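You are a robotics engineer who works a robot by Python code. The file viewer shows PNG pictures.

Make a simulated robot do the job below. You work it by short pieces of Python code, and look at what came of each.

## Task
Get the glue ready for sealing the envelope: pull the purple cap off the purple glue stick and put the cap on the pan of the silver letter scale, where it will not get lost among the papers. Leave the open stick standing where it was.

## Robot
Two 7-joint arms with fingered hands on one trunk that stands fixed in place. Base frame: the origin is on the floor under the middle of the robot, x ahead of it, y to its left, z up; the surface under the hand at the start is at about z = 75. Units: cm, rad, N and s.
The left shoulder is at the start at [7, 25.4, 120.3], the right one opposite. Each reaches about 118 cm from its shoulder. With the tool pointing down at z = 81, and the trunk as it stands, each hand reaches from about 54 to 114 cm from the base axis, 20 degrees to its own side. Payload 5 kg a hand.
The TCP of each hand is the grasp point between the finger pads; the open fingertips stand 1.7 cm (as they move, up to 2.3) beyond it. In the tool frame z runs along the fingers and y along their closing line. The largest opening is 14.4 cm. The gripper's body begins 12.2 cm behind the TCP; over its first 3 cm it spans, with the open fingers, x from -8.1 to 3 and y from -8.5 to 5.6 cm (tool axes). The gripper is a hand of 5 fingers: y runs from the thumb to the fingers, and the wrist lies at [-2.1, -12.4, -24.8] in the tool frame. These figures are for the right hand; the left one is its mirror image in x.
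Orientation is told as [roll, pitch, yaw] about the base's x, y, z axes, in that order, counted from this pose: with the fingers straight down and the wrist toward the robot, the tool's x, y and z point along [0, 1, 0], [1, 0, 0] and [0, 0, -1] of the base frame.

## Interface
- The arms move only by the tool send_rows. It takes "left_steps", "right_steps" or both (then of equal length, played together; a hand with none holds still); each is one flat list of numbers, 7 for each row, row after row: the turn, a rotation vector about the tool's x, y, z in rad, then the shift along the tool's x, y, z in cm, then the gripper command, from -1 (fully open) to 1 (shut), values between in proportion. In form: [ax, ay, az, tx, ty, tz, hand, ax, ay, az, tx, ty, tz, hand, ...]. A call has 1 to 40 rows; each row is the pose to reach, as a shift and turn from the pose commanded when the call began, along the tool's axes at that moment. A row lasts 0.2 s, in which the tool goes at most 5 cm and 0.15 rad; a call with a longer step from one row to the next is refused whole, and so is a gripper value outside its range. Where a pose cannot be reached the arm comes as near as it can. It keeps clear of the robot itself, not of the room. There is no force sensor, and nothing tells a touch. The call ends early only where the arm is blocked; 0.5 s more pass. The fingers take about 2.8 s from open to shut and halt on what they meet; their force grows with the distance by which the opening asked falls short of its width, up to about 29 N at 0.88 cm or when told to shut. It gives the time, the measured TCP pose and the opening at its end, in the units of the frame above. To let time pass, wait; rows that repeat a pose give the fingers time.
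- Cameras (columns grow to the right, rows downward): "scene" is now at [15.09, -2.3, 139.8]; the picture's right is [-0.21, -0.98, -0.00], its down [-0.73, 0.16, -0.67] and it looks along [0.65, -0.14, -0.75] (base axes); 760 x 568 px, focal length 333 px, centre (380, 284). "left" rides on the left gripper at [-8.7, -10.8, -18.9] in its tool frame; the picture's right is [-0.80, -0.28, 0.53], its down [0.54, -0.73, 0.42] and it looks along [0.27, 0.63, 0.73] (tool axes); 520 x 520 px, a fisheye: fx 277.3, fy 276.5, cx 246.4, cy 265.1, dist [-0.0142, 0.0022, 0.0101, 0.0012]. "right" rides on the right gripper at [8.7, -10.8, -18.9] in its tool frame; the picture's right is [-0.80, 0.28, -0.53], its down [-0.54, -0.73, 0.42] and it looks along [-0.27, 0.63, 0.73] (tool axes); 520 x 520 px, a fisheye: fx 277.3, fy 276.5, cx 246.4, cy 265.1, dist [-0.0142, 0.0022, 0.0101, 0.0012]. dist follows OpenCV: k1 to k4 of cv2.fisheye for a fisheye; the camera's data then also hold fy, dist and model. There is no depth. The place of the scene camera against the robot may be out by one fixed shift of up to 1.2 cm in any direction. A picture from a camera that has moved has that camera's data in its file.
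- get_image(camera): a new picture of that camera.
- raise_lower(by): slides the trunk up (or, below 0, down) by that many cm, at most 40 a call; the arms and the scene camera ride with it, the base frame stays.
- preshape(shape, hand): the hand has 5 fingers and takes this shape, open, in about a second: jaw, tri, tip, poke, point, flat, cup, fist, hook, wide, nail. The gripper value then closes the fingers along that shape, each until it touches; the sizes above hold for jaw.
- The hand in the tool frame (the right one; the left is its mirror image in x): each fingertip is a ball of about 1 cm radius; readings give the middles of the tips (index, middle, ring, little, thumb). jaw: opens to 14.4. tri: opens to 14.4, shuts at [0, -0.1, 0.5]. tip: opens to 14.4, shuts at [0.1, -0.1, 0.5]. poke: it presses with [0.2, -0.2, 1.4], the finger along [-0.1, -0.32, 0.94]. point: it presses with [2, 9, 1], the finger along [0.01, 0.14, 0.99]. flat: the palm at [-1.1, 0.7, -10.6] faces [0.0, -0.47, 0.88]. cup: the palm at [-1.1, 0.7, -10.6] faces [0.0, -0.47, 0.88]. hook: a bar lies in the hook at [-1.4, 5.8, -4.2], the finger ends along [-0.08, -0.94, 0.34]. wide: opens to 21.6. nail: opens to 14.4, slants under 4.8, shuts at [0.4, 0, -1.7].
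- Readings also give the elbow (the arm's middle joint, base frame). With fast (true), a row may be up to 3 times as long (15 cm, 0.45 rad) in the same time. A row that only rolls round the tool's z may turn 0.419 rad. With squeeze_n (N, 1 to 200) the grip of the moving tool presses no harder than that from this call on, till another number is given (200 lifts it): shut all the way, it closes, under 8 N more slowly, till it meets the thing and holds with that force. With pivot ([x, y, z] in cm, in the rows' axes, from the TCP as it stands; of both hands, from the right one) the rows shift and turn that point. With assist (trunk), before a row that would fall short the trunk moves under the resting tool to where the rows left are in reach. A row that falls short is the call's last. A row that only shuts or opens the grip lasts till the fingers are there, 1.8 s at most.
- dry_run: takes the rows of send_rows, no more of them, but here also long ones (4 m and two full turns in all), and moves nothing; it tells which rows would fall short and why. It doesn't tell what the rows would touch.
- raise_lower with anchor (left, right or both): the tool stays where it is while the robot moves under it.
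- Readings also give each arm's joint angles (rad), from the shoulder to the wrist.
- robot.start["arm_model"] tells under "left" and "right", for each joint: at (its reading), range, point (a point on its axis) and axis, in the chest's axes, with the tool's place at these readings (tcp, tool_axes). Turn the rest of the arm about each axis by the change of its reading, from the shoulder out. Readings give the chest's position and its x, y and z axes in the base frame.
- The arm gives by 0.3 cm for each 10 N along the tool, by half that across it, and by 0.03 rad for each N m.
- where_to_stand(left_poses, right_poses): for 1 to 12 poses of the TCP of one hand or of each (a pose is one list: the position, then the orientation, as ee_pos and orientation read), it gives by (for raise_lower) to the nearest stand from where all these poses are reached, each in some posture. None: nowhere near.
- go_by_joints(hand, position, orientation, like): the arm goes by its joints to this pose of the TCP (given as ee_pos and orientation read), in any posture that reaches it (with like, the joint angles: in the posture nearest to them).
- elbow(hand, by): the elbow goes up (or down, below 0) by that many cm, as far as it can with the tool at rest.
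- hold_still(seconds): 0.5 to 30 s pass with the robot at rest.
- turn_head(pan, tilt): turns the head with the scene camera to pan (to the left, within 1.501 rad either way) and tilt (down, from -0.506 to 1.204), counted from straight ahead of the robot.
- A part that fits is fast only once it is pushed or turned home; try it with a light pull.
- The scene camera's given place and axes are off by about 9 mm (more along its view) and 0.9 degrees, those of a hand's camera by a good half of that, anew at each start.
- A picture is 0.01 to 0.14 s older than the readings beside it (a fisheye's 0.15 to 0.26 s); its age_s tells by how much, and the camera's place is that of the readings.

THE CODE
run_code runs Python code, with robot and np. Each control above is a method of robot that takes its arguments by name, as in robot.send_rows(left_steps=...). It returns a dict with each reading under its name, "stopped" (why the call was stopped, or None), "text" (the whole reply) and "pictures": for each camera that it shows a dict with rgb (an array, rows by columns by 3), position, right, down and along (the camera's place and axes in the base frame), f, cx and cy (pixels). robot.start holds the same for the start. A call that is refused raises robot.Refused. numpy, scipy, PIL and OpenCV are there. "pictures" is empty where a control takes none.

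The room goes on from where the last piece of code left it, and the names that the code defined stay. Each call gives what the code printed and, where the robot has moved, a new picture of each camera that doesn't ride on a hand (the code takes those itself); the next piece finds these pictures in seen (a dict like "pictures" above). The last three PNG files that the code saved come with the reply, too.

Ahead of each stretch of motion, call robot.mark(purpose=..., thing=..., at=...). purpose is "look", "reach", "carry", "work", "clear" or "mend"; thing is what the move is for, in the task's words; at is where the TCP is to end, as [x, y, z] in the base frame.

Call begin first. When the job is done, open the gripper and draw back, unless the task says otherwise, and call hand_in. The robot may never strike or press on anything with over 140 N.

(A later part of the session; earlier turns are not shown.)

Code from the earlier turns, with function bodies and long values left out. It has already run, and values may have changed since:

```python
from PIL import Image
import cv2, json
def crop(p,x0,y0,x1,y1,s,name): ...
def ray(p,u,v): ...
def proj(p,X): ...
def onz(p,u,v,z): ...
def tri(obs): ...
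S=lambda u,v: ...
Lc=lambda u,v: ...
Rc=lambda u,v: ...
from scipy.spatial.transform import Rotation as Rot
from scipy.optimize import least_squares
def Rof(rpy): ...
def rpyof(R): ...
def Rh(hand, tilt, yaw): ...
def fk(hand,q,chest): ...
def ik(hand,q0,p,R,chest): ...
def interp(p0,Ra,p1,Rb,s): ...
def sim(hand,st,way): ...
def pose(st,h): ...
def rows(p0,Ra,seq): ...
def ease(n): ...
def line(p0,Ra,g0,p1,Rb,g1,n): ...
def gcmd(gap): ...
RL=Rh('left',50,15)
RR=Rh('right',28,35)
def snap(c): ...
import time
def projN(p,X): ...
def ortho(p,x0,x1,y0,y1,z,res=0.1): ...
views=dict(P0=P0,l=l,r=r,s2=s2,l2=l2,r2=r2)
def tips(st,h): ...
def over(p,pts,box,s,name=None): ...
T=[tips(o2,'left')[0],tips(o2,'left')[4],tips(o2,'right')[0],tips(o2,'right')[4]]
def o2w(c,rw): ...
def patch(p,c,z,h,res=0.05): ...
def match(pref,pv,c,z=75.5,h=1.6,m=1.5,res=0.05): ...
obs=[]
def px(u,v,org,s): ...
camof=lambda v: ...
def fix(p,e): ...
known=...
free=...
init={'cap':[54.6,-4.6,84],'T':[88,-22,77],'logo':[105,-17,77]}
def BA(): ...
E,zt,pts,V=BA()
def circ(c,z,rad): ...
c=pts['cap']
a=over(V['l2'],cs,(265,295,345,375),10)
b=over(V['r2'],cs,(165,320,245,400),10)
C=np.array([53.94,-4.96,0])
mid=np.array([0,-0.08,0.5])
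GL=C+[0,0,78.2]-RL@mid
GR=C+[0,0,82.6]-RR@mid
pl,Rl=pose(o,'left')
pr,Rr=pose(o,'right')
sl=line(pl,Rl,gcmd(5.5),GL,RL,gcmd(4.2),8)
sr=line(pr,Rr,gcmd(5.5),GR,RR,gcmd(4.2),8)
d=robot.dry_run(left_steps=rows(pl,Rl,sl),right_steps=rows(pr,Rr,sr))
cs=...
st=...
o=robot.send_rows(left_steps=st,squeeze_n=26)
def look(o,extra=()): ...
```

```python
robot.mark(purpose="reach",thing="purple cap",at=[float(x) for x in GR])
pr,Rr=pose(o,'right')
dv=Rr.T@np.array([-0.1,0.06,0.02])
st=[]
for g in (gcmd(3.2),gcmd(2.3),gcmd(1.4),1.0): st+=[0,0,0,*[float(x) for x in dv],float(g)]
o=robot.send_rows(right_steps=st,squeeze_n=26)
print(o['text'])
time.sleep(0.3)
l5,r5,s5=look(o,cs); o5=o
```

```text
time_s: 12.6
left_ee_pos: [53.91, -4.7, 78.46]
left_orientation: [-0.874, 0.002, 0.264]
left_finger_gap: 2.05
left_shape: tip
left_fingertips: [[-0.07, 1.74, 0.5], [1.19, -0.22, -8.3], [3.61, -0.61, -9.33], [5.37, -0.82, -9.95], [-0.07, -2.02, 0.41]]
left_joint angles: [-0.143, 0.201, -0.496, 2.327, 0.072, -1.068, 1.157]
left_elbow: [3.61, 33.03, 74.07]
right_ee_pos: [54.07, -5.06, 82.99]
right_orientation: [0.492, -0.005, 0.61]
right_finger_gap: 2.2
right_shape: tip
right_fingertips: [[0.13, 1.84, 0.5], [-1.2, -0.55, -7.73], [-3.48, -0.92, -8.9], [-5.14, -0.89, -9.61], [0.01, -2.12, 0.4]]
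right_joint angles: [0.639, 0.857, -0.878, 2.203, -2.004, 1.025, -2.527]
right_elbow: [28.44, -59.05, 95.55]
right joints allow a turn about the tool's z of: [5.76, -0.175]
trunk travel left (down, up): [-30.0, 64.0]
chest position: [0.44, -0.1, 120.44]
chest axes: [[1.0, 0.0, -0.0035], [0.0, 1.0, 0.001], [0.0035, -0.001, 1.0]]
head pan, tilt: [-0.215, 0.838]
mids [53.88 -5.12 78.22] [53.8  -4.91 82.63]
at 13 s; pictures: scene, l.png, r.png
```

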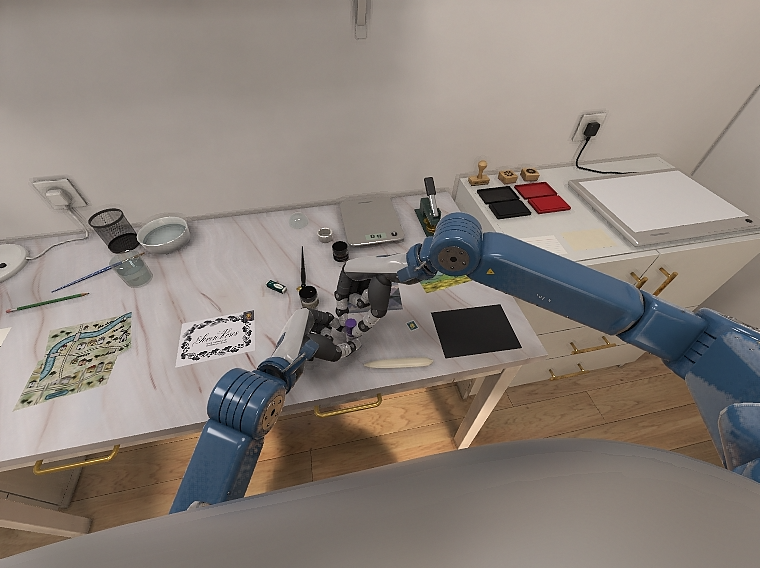

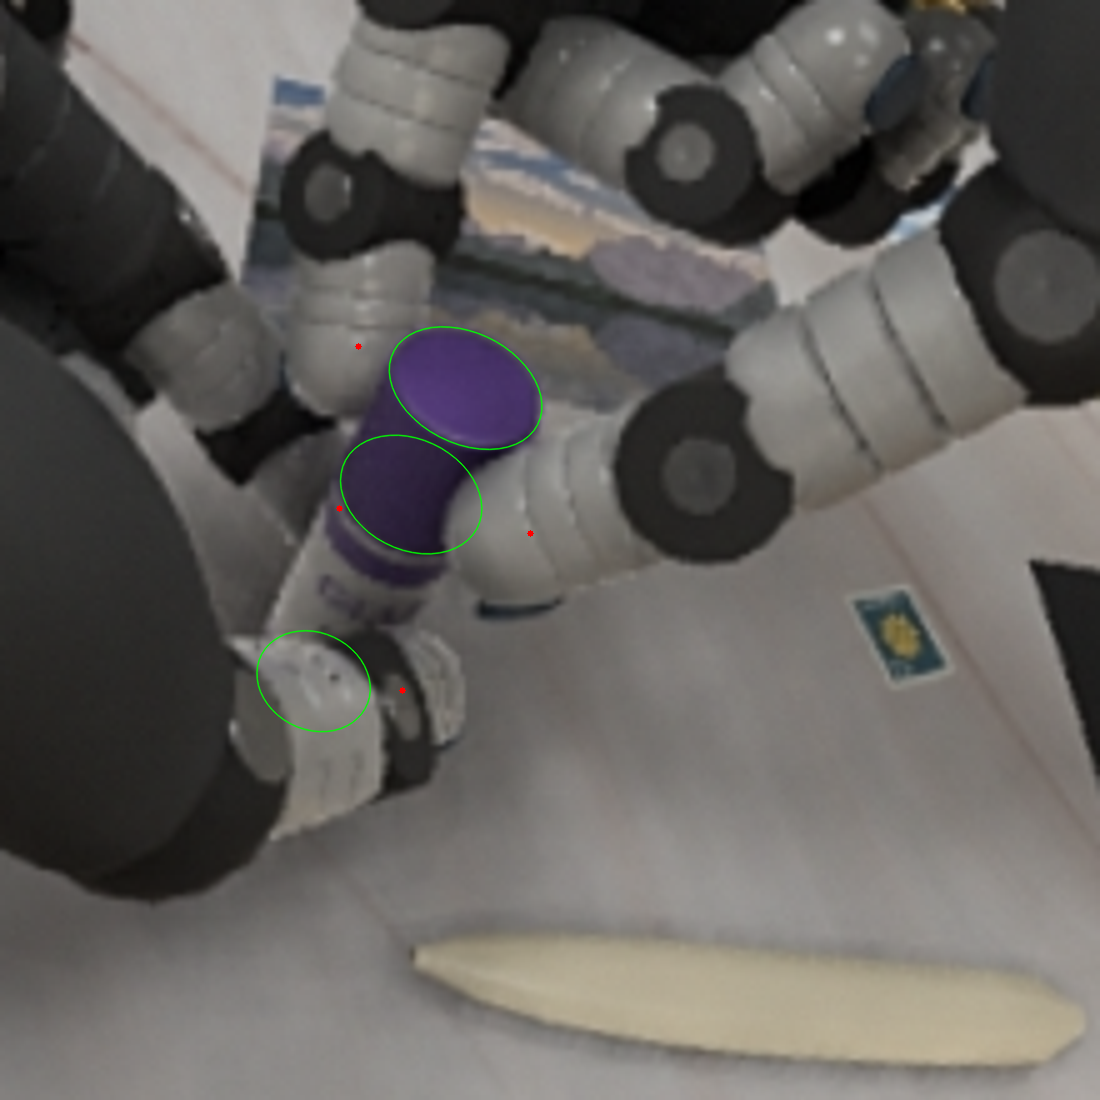

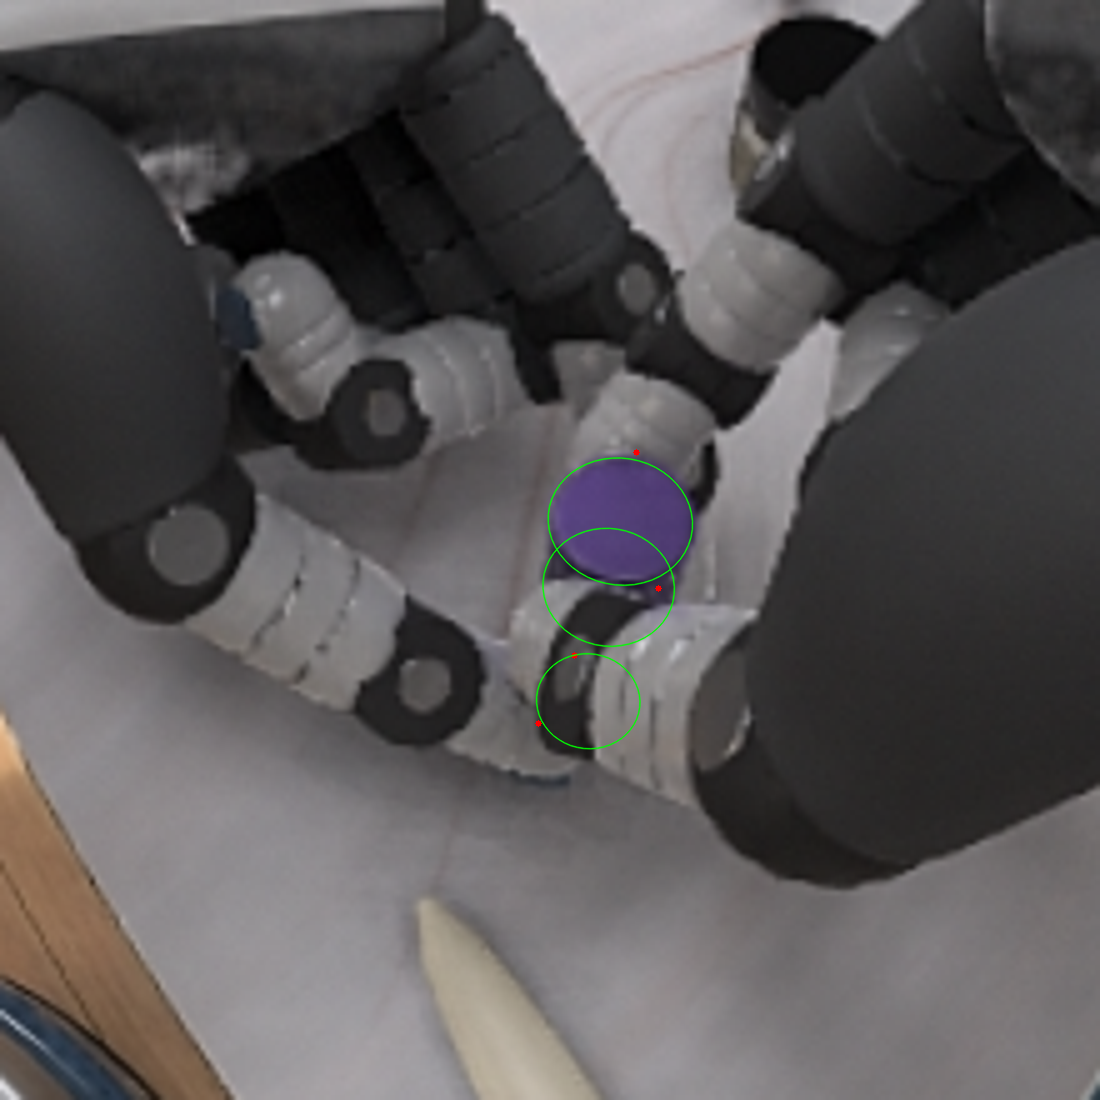

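```python
pr,Rr=pose(o,'right')
robot.mark(purpose="work",thing="purple cap (pull it off)",at=[float(x) for x in pr+[0,0,2.8]])
seq=[(pr+[0,0,h],Rr,1.0) for h in (0.15,0.4,0.7,1.05,1.45,1.9,2.4,2.8)]
o=robot.send_rows(right_steps=rows(pr,Rr,seq))
print(o['text'])
time.sleep(0.3)
l6,r6,s6=look(o,cs); o6=o
```

```text
time_s: 14.6
left_ee_pos: [53.91, -4.69, 78.48]
left_orientation: [-0.874, 0.002, 0.264]
left_finger_gap: 2.08
left_shape: tip
left_fingertips: [[-0.07, 1.74, 0.5], [1.23, -0.33, -8.46], [3.53, -0.62, -9.39], [5.32, -0.79, -10.06], [-0.07, -2.02, 0.41]]
left_joint angles: [-0.143, 0.201, -0.494, 2.327, 0.072, -1.068, 1.157]
left_elbow: [3.61, 33.03, 74.07]
right_ee_pos: [54.11, -4.94, 85.86]
right_orientation: [0.492, -0.005, 0.61]
right_finger_gap: 2.33
right_shape: tip
right_fingertips: [[0.13, 1.84, 0.5], [-1.22, -0.32, -8.43], [-3.51, -0.64, -9.4], [-5.3, -0.72, -10.15], [0.06, -2.07, 0.26]]
right_joint angles: [0.681, 0.857, -0.86, 2.222, -1.974, 1.065, -2.499]
right_elbow: [29.16, -59.41, 96.41]
right joints allow a turn about the tool's z of: [5.76, -0.349]
trunk travel left (down, up): [-30.0, 64.0]
chest position: [0.44, -0.1, 120.44]
chest axes: [[1.0, 0.0, -0.0035], [0.0, 1.0, 0.001], [0.0035, -0.001, 1.0]]
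head pan, tilt: [-0.215, 0.838]
mids [53.88 -5.11 78.24] [53.87 -4.79 85.57]
at 15 s; pictures: scene, l.png, r.png
```

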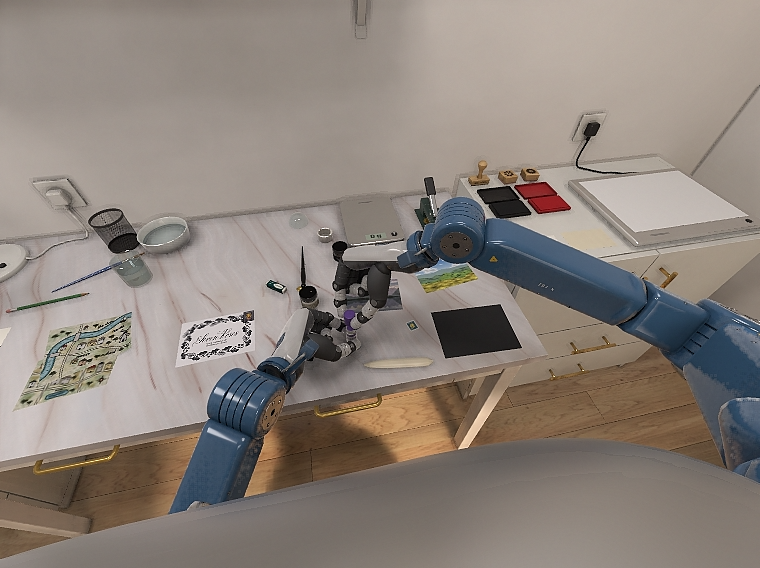

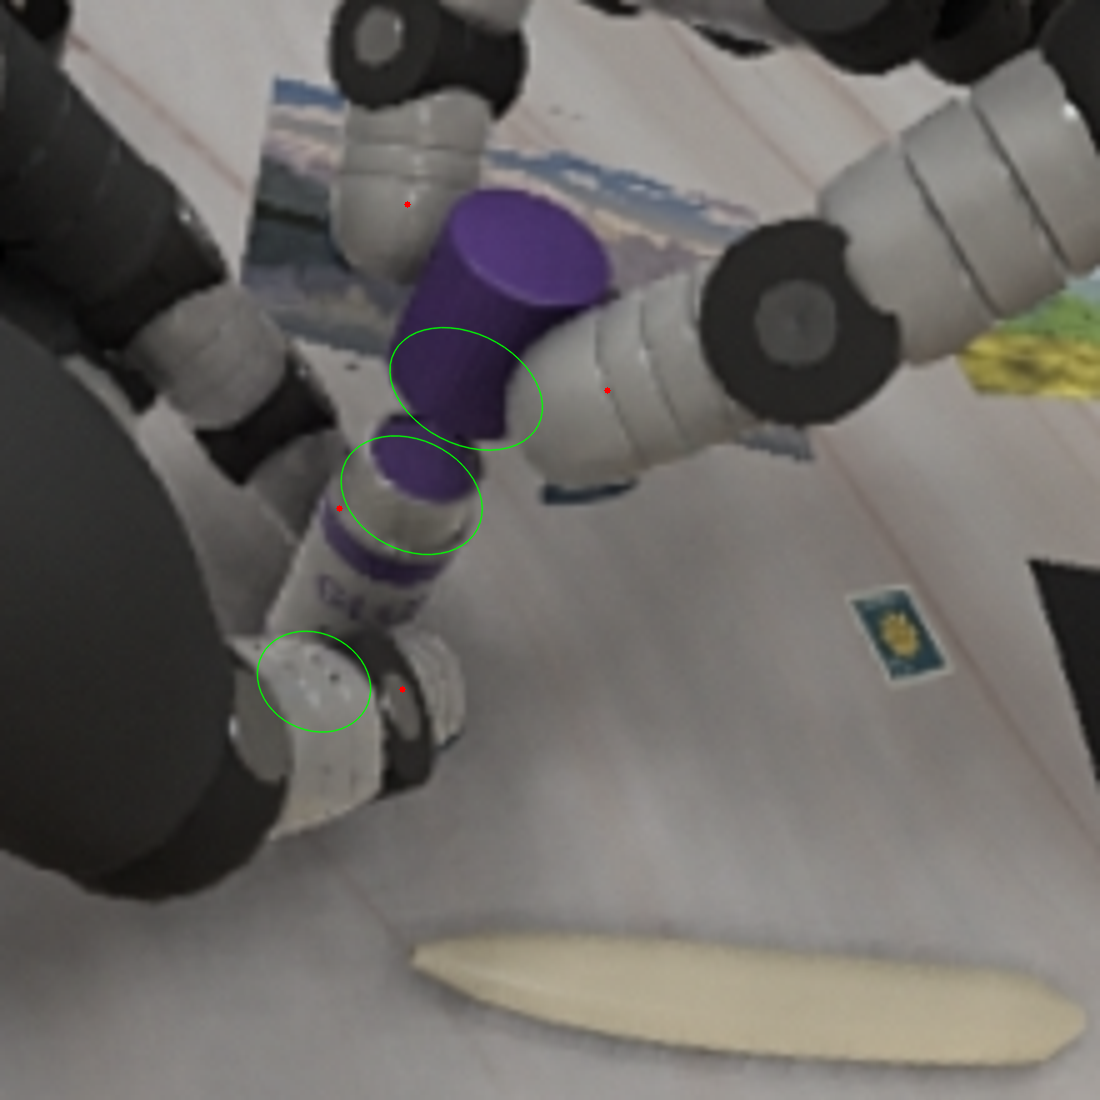

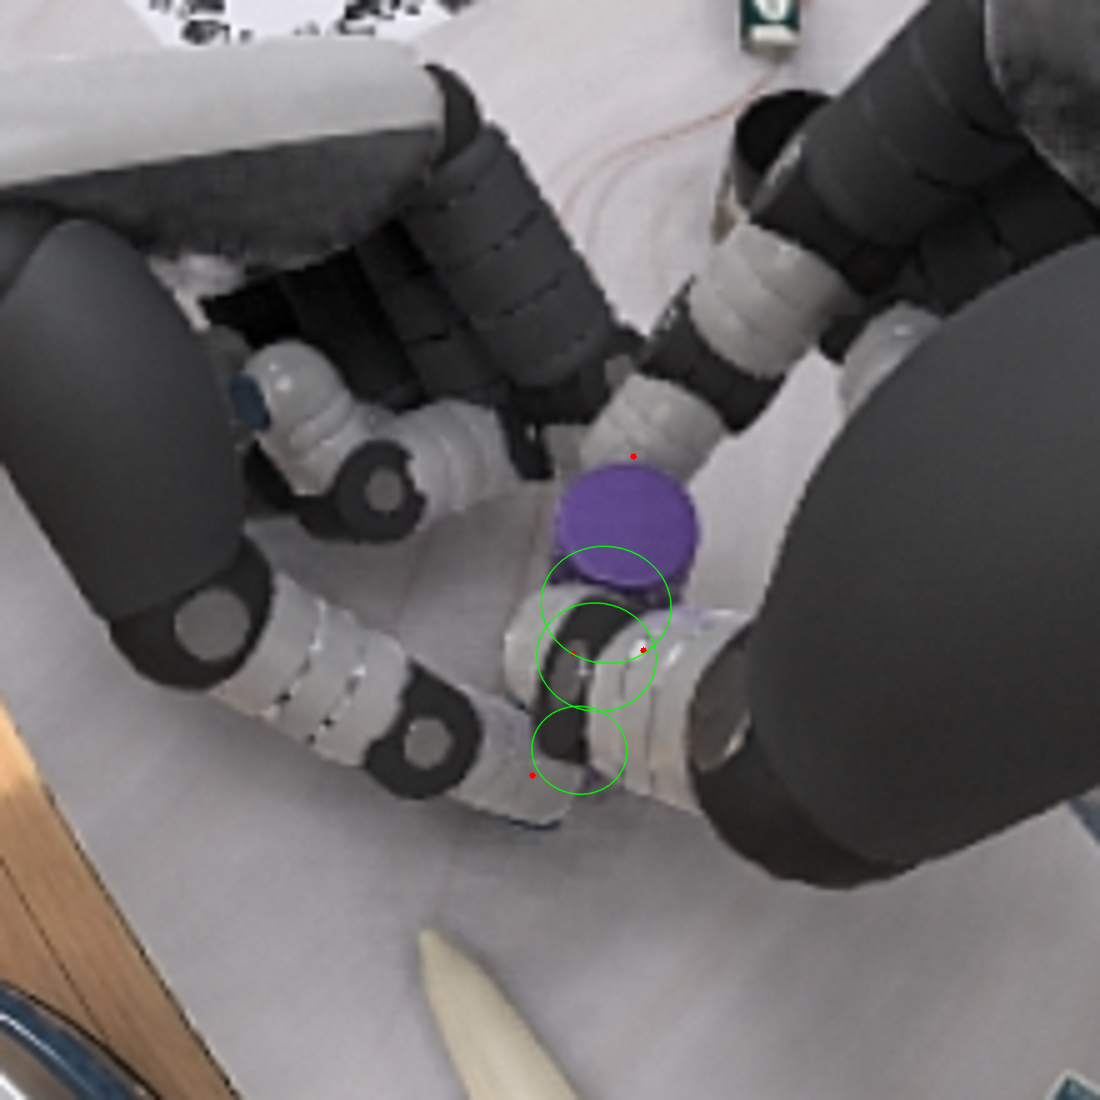

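```python
ct,_=tri([(l6,*px(531,248,(180,200),5)),(r6,*px(628,524,(120,220),5))]); print('cap top',ct,_)
pr,Rr=pose(o,'right'); print('rel',ct-pr)
cc=[circ(ct,ct[2],1.15),circ(ct,ct[2]-2.55,1.17)]
b0=np.array([53.9,-4.92])
ss=[circ(b0,81.1,1.15),circ(b0,82.1,0.85),circ(b0,zt,1.1)]
a=over(l6,cc+ss,(220,225,340,355),8); b=over(s6,cc+ss,(328,303,373,355),20)
Image.fromarray(np.hstack([a,b])).save('a.png')
# scale outline with the corrected cameras
zs=76.7
Image.fromarray(np.hstack([ortho(V[k],80,112,-42,-2,zs,0.06) for k in ('P0','l','r')])).save('l.png')
```

```text
cap top [54.16 -4.92 86.25] [0.08, 0.08]
rel [0.05 0.02 0.39]
at 15 s; pictures: a.png
```

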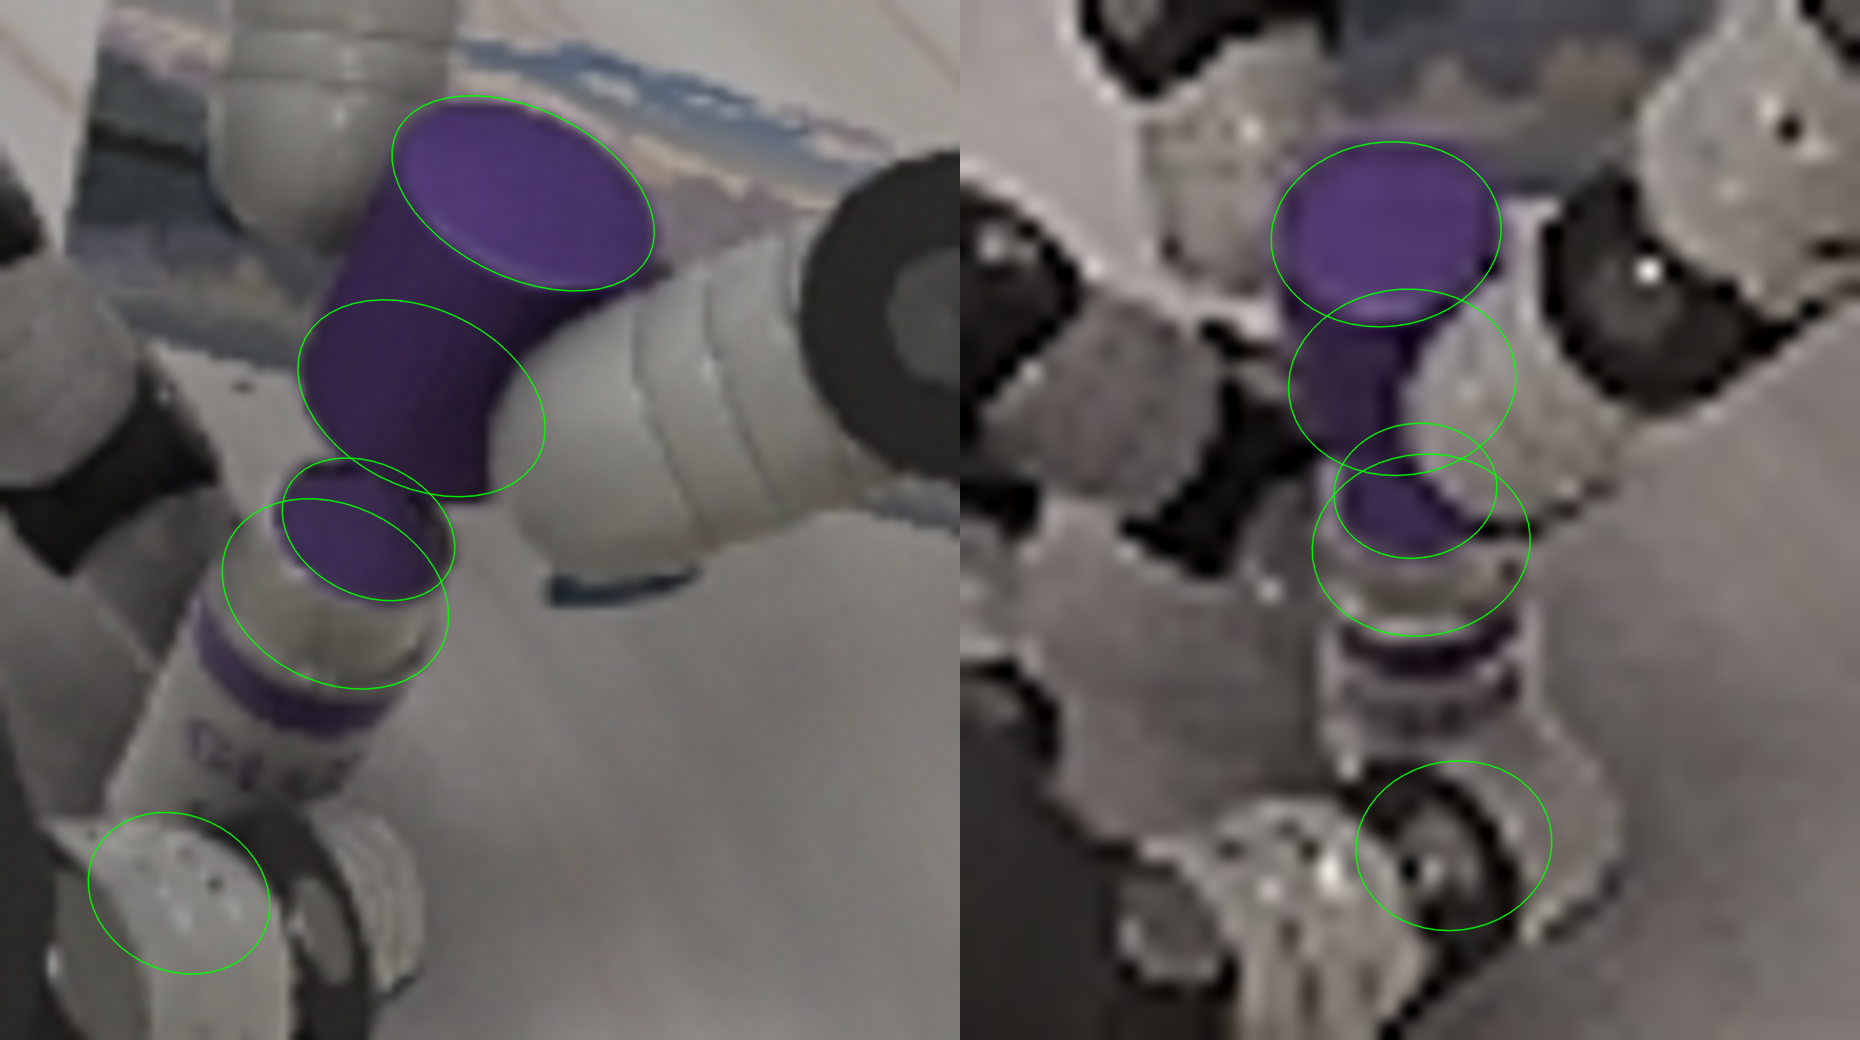

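View /workdir/runs/start0/l.png

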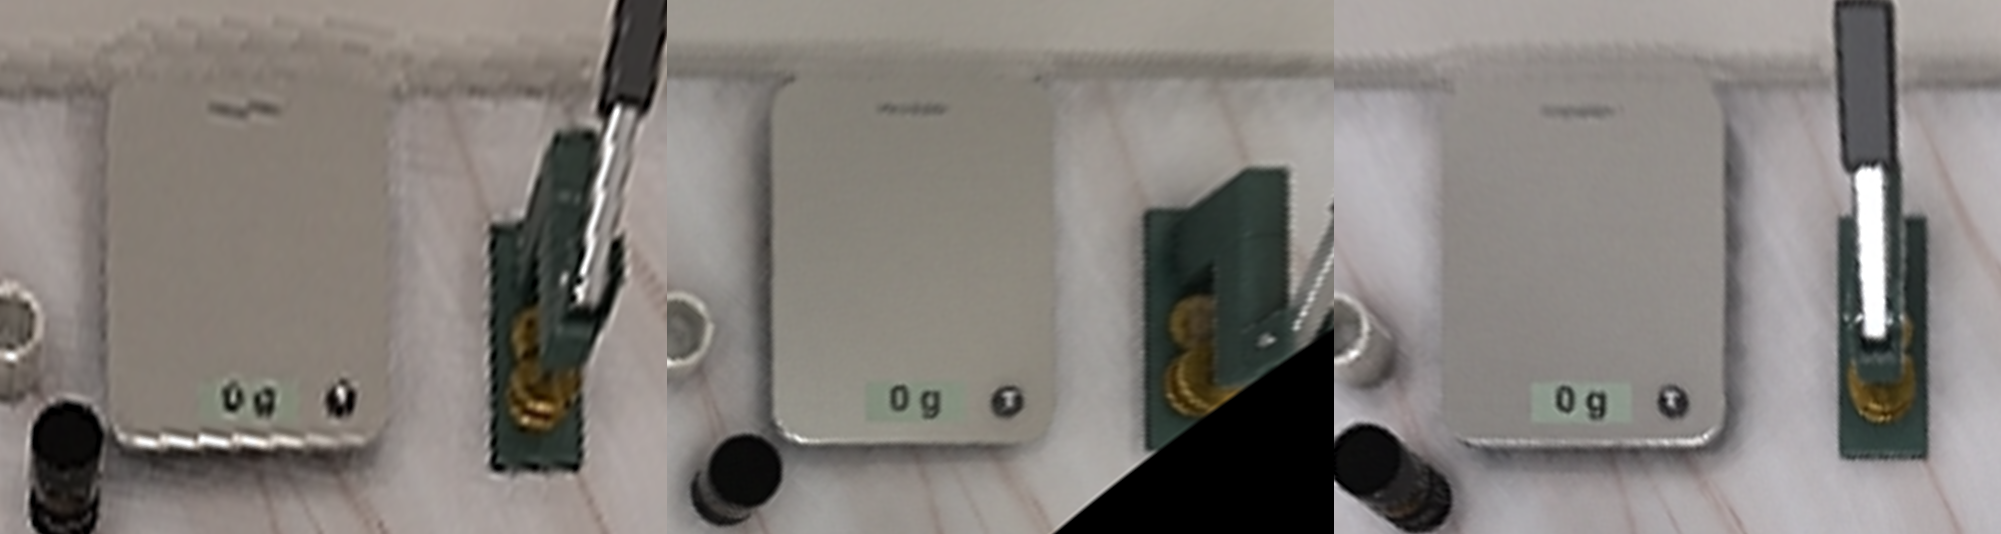

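```python
pl,Rl=pose(o,'left'); pr,Rr=pose(o,'right')
def bez(P,s):
    P=[np.array(p,float) for p in P]
    while len(P)>1: P=[a+(b-a)*s for a,b in zip(P[:-1],P[1:])]
    return P[0]
N=20
Rs=Rot.from_euler('z',-45,degrees=True).as_matrix()@Rr
hov=np.array([96.3,-16.5,81.3])
sr=[]
for s in ease(N):
    p=bez([pr,pr+[0,0,7],hov+[-6,1.5,8],hov],s)
    sr.append((p,interp(pr,Rr,pr,Rs,s)[1],1.0))
endL=np.array([57,10,91.])
sl=[(pl,Rl,gcmd(g)) for g in (2.4,3.4,4.4,5.2,5.5)]
for s in ease(N-5):
    p=bez([pl,pl-9*Rl[:,2],endL],s)
    sl.append((p,Rl,gcmd(5.5)+(-1-gcmd(5.5))*np.clip((s-0.25)/0.7,0,1)))
print(np.array([p for p,_,_ in sr])); print(max(np.linalg.norm(np.diff([p for p,_,_ in sr],axis=0),axis=1)))
d=robot.dry_run(left_steps=rows(pl,Rl,sl),right_steps=rows(pr,Rr,sr+[(hov-[0,0,2.7],Rs,1.0)]) [:7*N]); print(d['text'])
d2=robot.dry_run(right_steps=rows(pr,Rr,sr+[(hov-[0,0,2.7],Rs,1.0)])); print(d2['text'])
if 'every row is in reach' in d['text'] and 'every row is in reach' in d2['text']:
    robot.mark(purpose="carry",thing="purple cap to the pan of the letter scale",at=[float(x) for x in hov])
    o=robot.send_rows(left_steps=rows(pl,Rl,sl),right_steps=rows(pr,Rr,sr))
    print(o['text'])
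    time.sleep(0.3)
    l7=snap('left'); r7=snap('right'); s7=snap('scene'); o7=o
    Image.fromarray(l7['rgb']).resize((1040,1040),Image.BICUBIC).save('l.png')
    Image.fromarray(r7['rgb']).resize((1040,1040),Image.BICUBIC).save('r.png')
    crop(s7,290,160,490,370,5,'a.png')
```

```text
[[ 54.11  -4.94  85.99]
 [ 54.17  -4.96  86.36]
 [ 54.42  -5.03  86.91]
 [ 55.04  -5.2   87.58]
 [ 56.23  -5.53  88.28]
 [ 58.14  -6.06  88.9 ]
 [ 60.85  -6.81  89.36]
 [ 64.33  -7.77  89.59]
 [ 68.44  -8.91  89.54]
 [ 72.95 -10.16  89.2 ]
 [ 77.58 -11.43  88.59]
 [ 82.01 -12.65  87.75]
 [ 85.99 -13.74  86.73]
 [ 89.32 -14.64  85.63]
 [ 91.93 -15.35  84.51]
 [ 93.81 -15.85  83.47]
 [ 95.06 -16.18  82.57]
 [ 95.81 -16.37  81.88]
 [ 96.19 -16.47  81.45]
 [ 96.3  -16.5   81.3 ]]
4.832255412891387
every row is in reach
left fingertips at the last pose, as now bent (base frame): [[58.8, 10.1, 90.8], [54.8, 17.0, 95.5], [54.0, 19.0, 94.3], [53.3, 20.6, 93.4], [55.2, 9.2, 90.8]]
right fingertips at the last pose, as now bent (base frame): [[98.1, -16.6, 80.7], [95.1, -21.4, 88.0], [94.4, -23.9, 87.8], [93.9, -25.7, 87.6], [94.2, -16.0, 80.9]]
every row is in reach
right fingertips at the last pose, as now bent (base frame): [[98.1, -16.6, 78.0], [95.1, -21.5, 85.3], [94.4, -23.9, 85.1], [93.9, -25.7, 84.9], [94.2, -16.0, 78.2]]
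time_s: 19.7
left_ee_pos: [56.93, 9.99, 90.93]
left_orientation: [-0.876, 0.004, 0.264]
left_finger_gap: 13.13
left_shape: tip
left_fingertips: [[0.05, 8.1, 0.4], [1.31, -0.51, -6.71], [3.5, -1.02, -7.9], [5.15, -1.15, -8.79], [0.03, -8.29, 0.25]]
left_joint angles: [0.024, 0.438, -0.169, 2.494, 0.529, -1.304, 1.187]
left_elbow: [11.4, 44.74, 77.46]
right_ee_pos: [96.22, -16.5, 81.11]
right_orientation: [0.488, 0.001, -0.172]
right_finger_gap: 2.11
right_shape: tip
right_fingertips: [[0.13, 1.84, 0.5], [-1.22, -0.32, -8.43], [-3.57, -0.63, -9.25], [-5.36, -0.74, -10.0], [0.07, -2.04, 0.25]]
right_joint angles: [0.941, 0.517, -0.838, 1.285, -2.314, 0.953, -2.271]
right_elbow: [42.49, -46.23, 97.42]
left joints allow a turn about the tool's z of: [0.873, -1.571]
right joints allow a turn about the tool's z of: [1.745, -0.349]
trunk travel left (down, up): [-30.0, 64.0]
chest position: [0.61, 0.13, 120.25]
chest axes: [[1.0, 0.0, -0.005], [0.0, 1.0, 0.0001], [0.005, -0.0001, 1.0]]
head pan, tilt: [-0.215, 0.838]
at 20 s; pictures: scene, l.png, r.png, a.png
```

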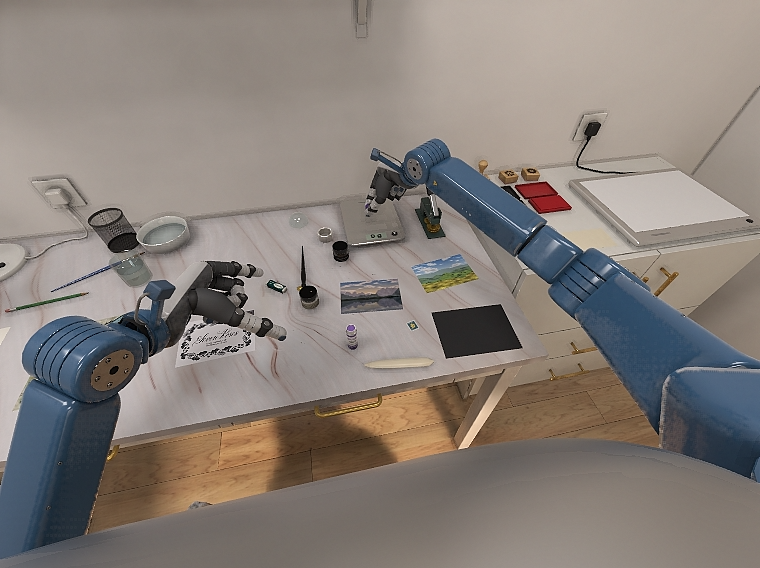

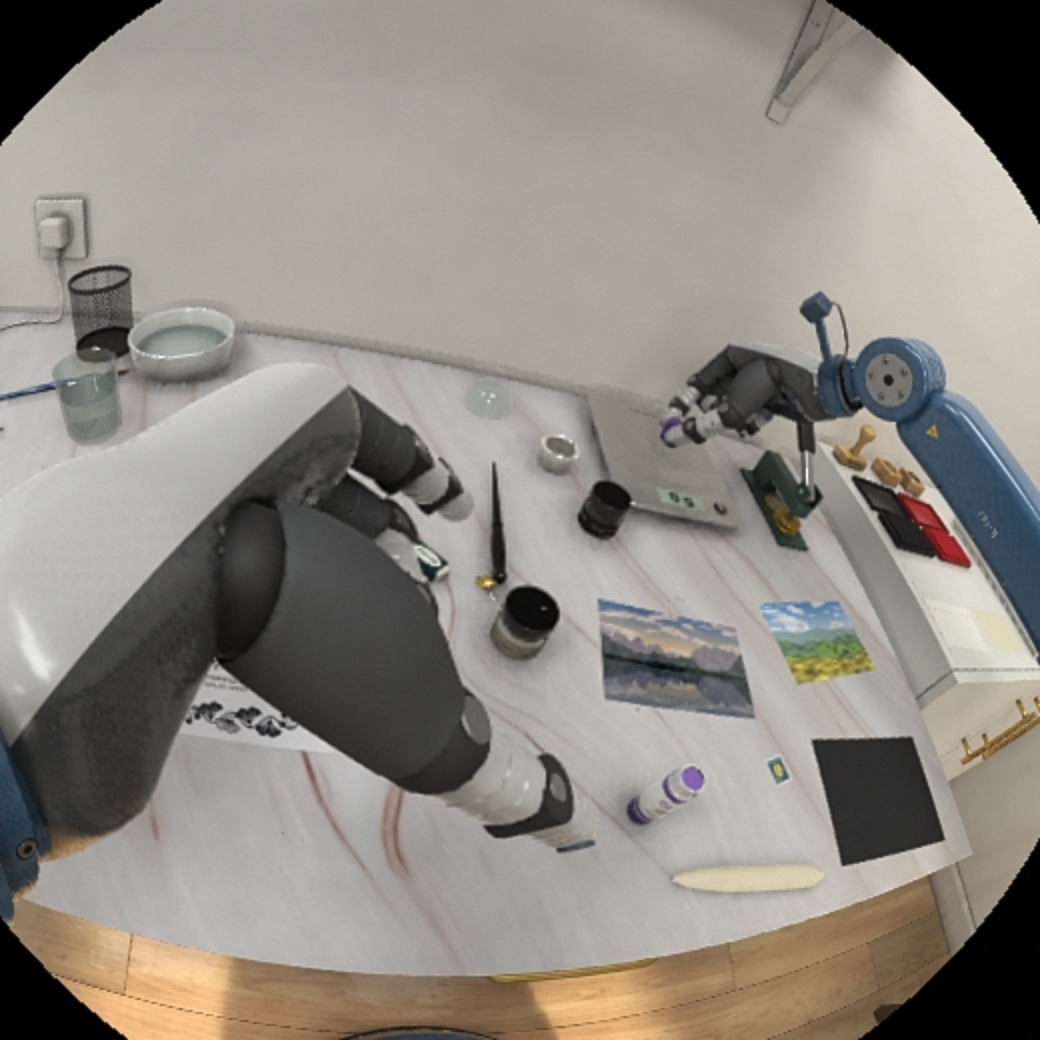

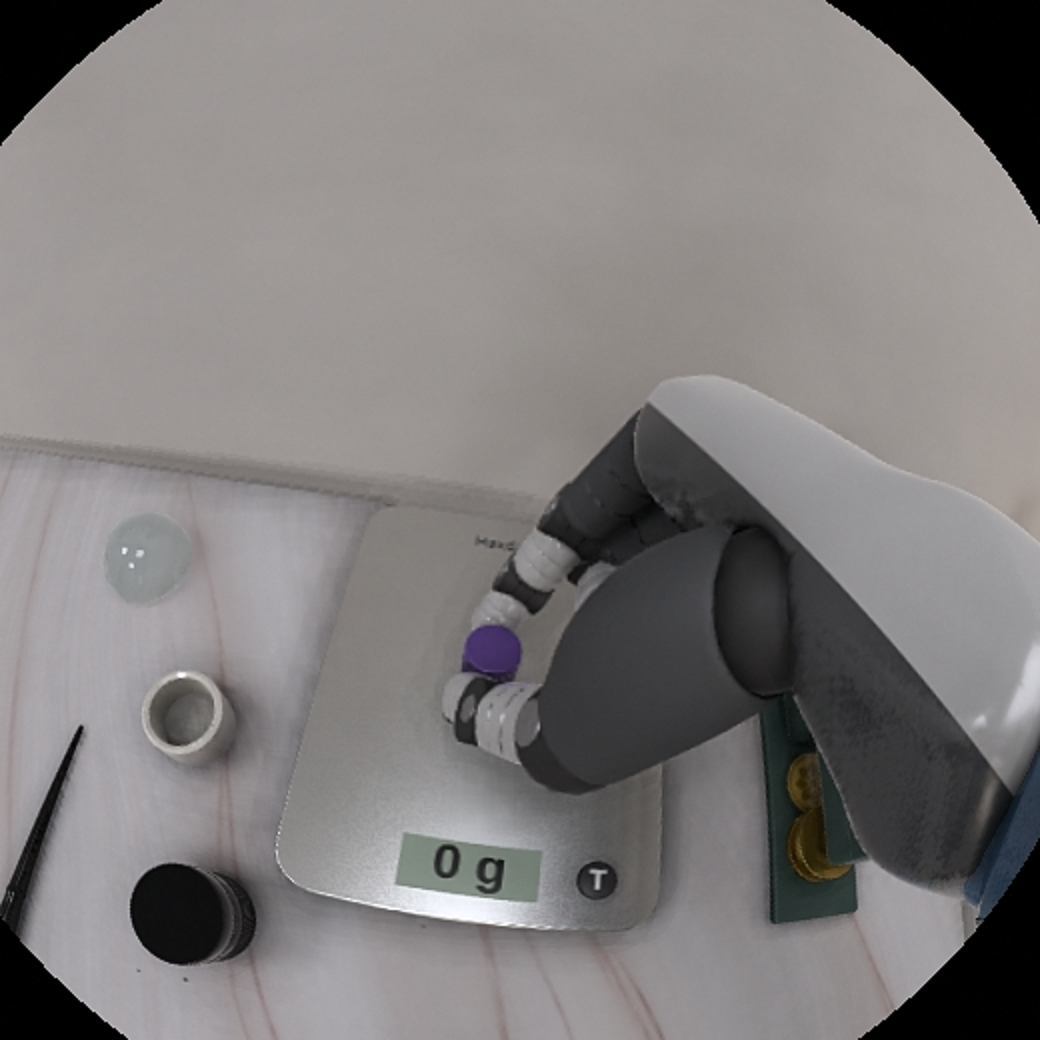

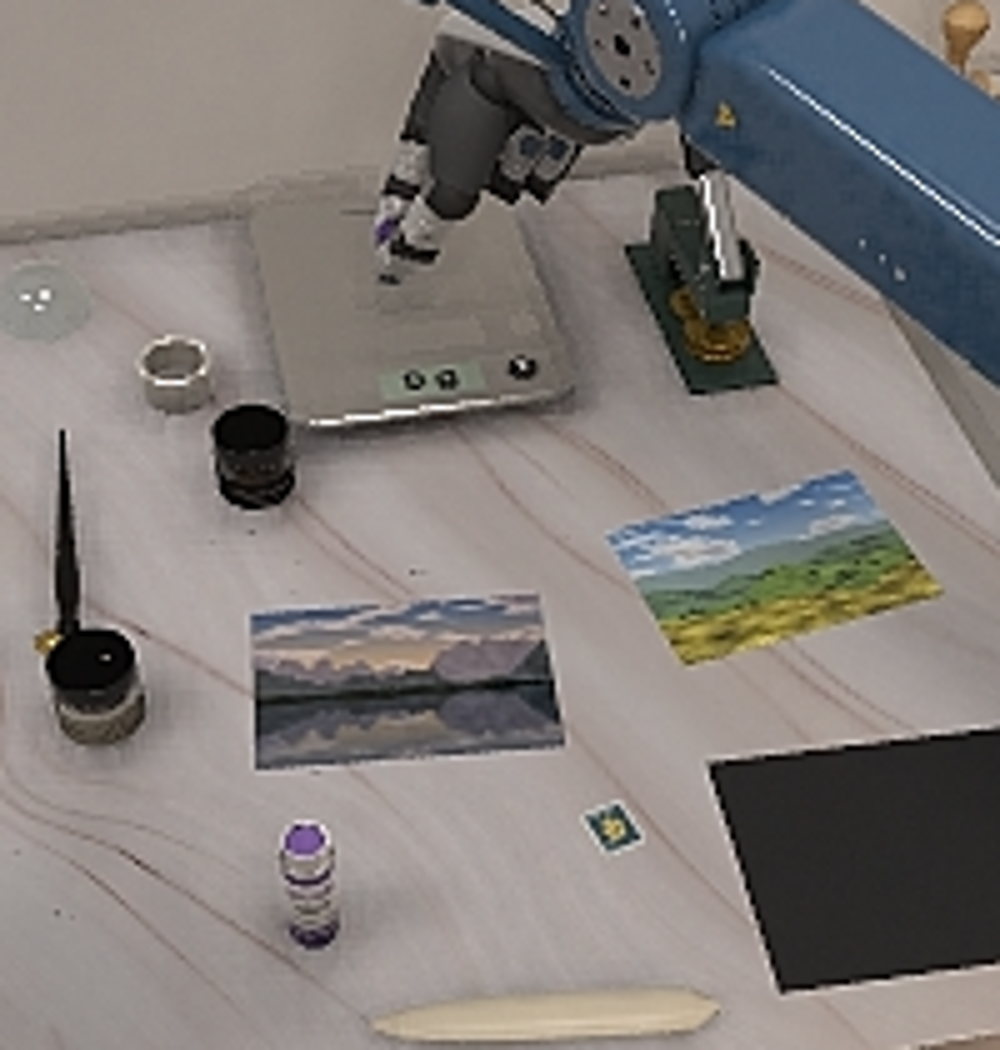

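```python
r7f=fix(r7,E[2]); l7f=fix(l7,E[1]); s7f=fix(s7,E[0])
h2=lambda u,v:((u+.5)/2-.5,(v+.5)/2-.5)
print('T',tri([(r7f,*h2(597,880)),(V['l'],*h2(963,404)),(V['r'],*h2(204,408)),(l7f,*h2(720,508))]))
for nm in ('l','r'):
    best=[]
    for z in np.arange(75.8,77.6,0.1):
        a=patch(r7f,(88,-18.5),z,2.4); b=patch(V[nm],(88,-18.5),z,2.4)
        best.append((float(cv2.matchTemplate(a,b,cv2.TM_CCOEFF_NORMED)[0,0]),z))
    print(nm,max(best))
pr,Rr=pose(o,'right'); ct=pr+[0.05,0,0.39]
cc=[circ(ct,ct[2],1.15),circ(ct,ct[2]-2.55,1.17)]
a=over(r6,[],(210,290,290,370),7); b=over(r7f,cc,(210,290,290,370),7); d=over(l7f,cc,(320,195,360,235),14)
Image.fromarray(np.hstack([a,b,d])).save('a.png')
```

```text
T (array([ 87.9 , -22.37,  76.78]), [0.01, 0.02, 0.06, 0.08])
l (0.670513391494751, np.float64(76.69999999999995))
r (0.4462762475013733, np.float64(76.59999999999995))
at 20 s; pictures: a.png
```

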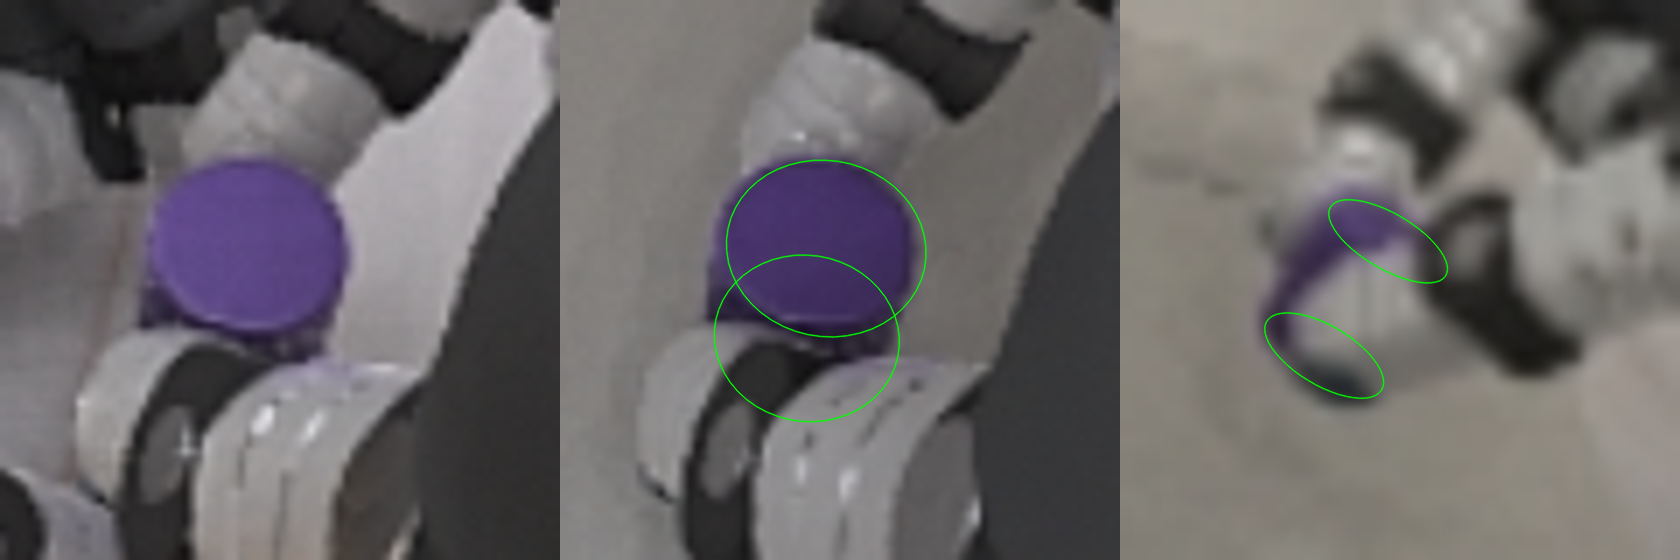

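```python
pr,Rr=pose(o,'right')
tgt=np.array([pr[0],pr[1],78.82])
robot.mark(purpose="carry",thing="purple cap onto the pan of the letter scale",at=[float(x) for x in tgt])
seq=[(pr+(tgt-pr)*s,Rr,1.0) for s in (0.2,0.5,0.75,0.9,1.0)]
o=robot.send_rows(right_steps=rows(pr,Rr,seq))
print(o['text'])
time.sleep(0.3)
r8=snap('right'); l8=snap('left')
a=over(r8,[],(130,260,350,480),4); b=over(l8,[],(290,170,400,280),8)
Image.fromarray(np.hstack([a,b])).save('a.png')
```

```text
time_s: 21.7
left_ee_pos: [56.93, 9.99, 90.93]
left_orientation: [-0.876, 0.004, 0.264]
left_finger_gap: 13.13
left_shape: tip
left_fingertips: [[0.05, 8.1, 0.4], [1.31, -0.51, -6.71], [3.5, -1.02, -7.9], [5.15, -1.15, -8.79], [0.03, -8.29, 0.25]]
left_joint angles: [0.024, 0.438, -0.169, 2.494, 0.529, -1.306, 1.187]
left_elbow: [11.4, 44.74, 77.46]
right_ee_pos: [96.19, -16.53, 78.85]
right_orientation: [0.487, 0.001, -0.17]
right_finger_gap: 2.11
right_shape: tip
right_fingertips: [[0.13, 1.84, 0.5], [-1.22, -0.32, -8.43], [-3.57, -0.63, -9.25], [-5.36, -0.74, -10.0], [0.07, -2.04, 0.25]]
right_joint angles: [0.916, 0.503, -0.831, 1.258, -2.325, 0.923, -2.288]
right_elbow: [41.83, -45.95, 96.53]
right joints allow a turn about the tool's z of: [1.571, -0.349]
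trunk travel left (down, up): [-30.0, 64.0]
chest position: [0.61, 0.13, 120.23]
chest axes: [[1.0, 0.0, -0.0051], [0.0, 1.0, 0.0001], [0.0051, -0.0001, 1.0]]
head pan, tilt: [-0.215, 0.838]
at 22 s; pictures: scene, a.png
```

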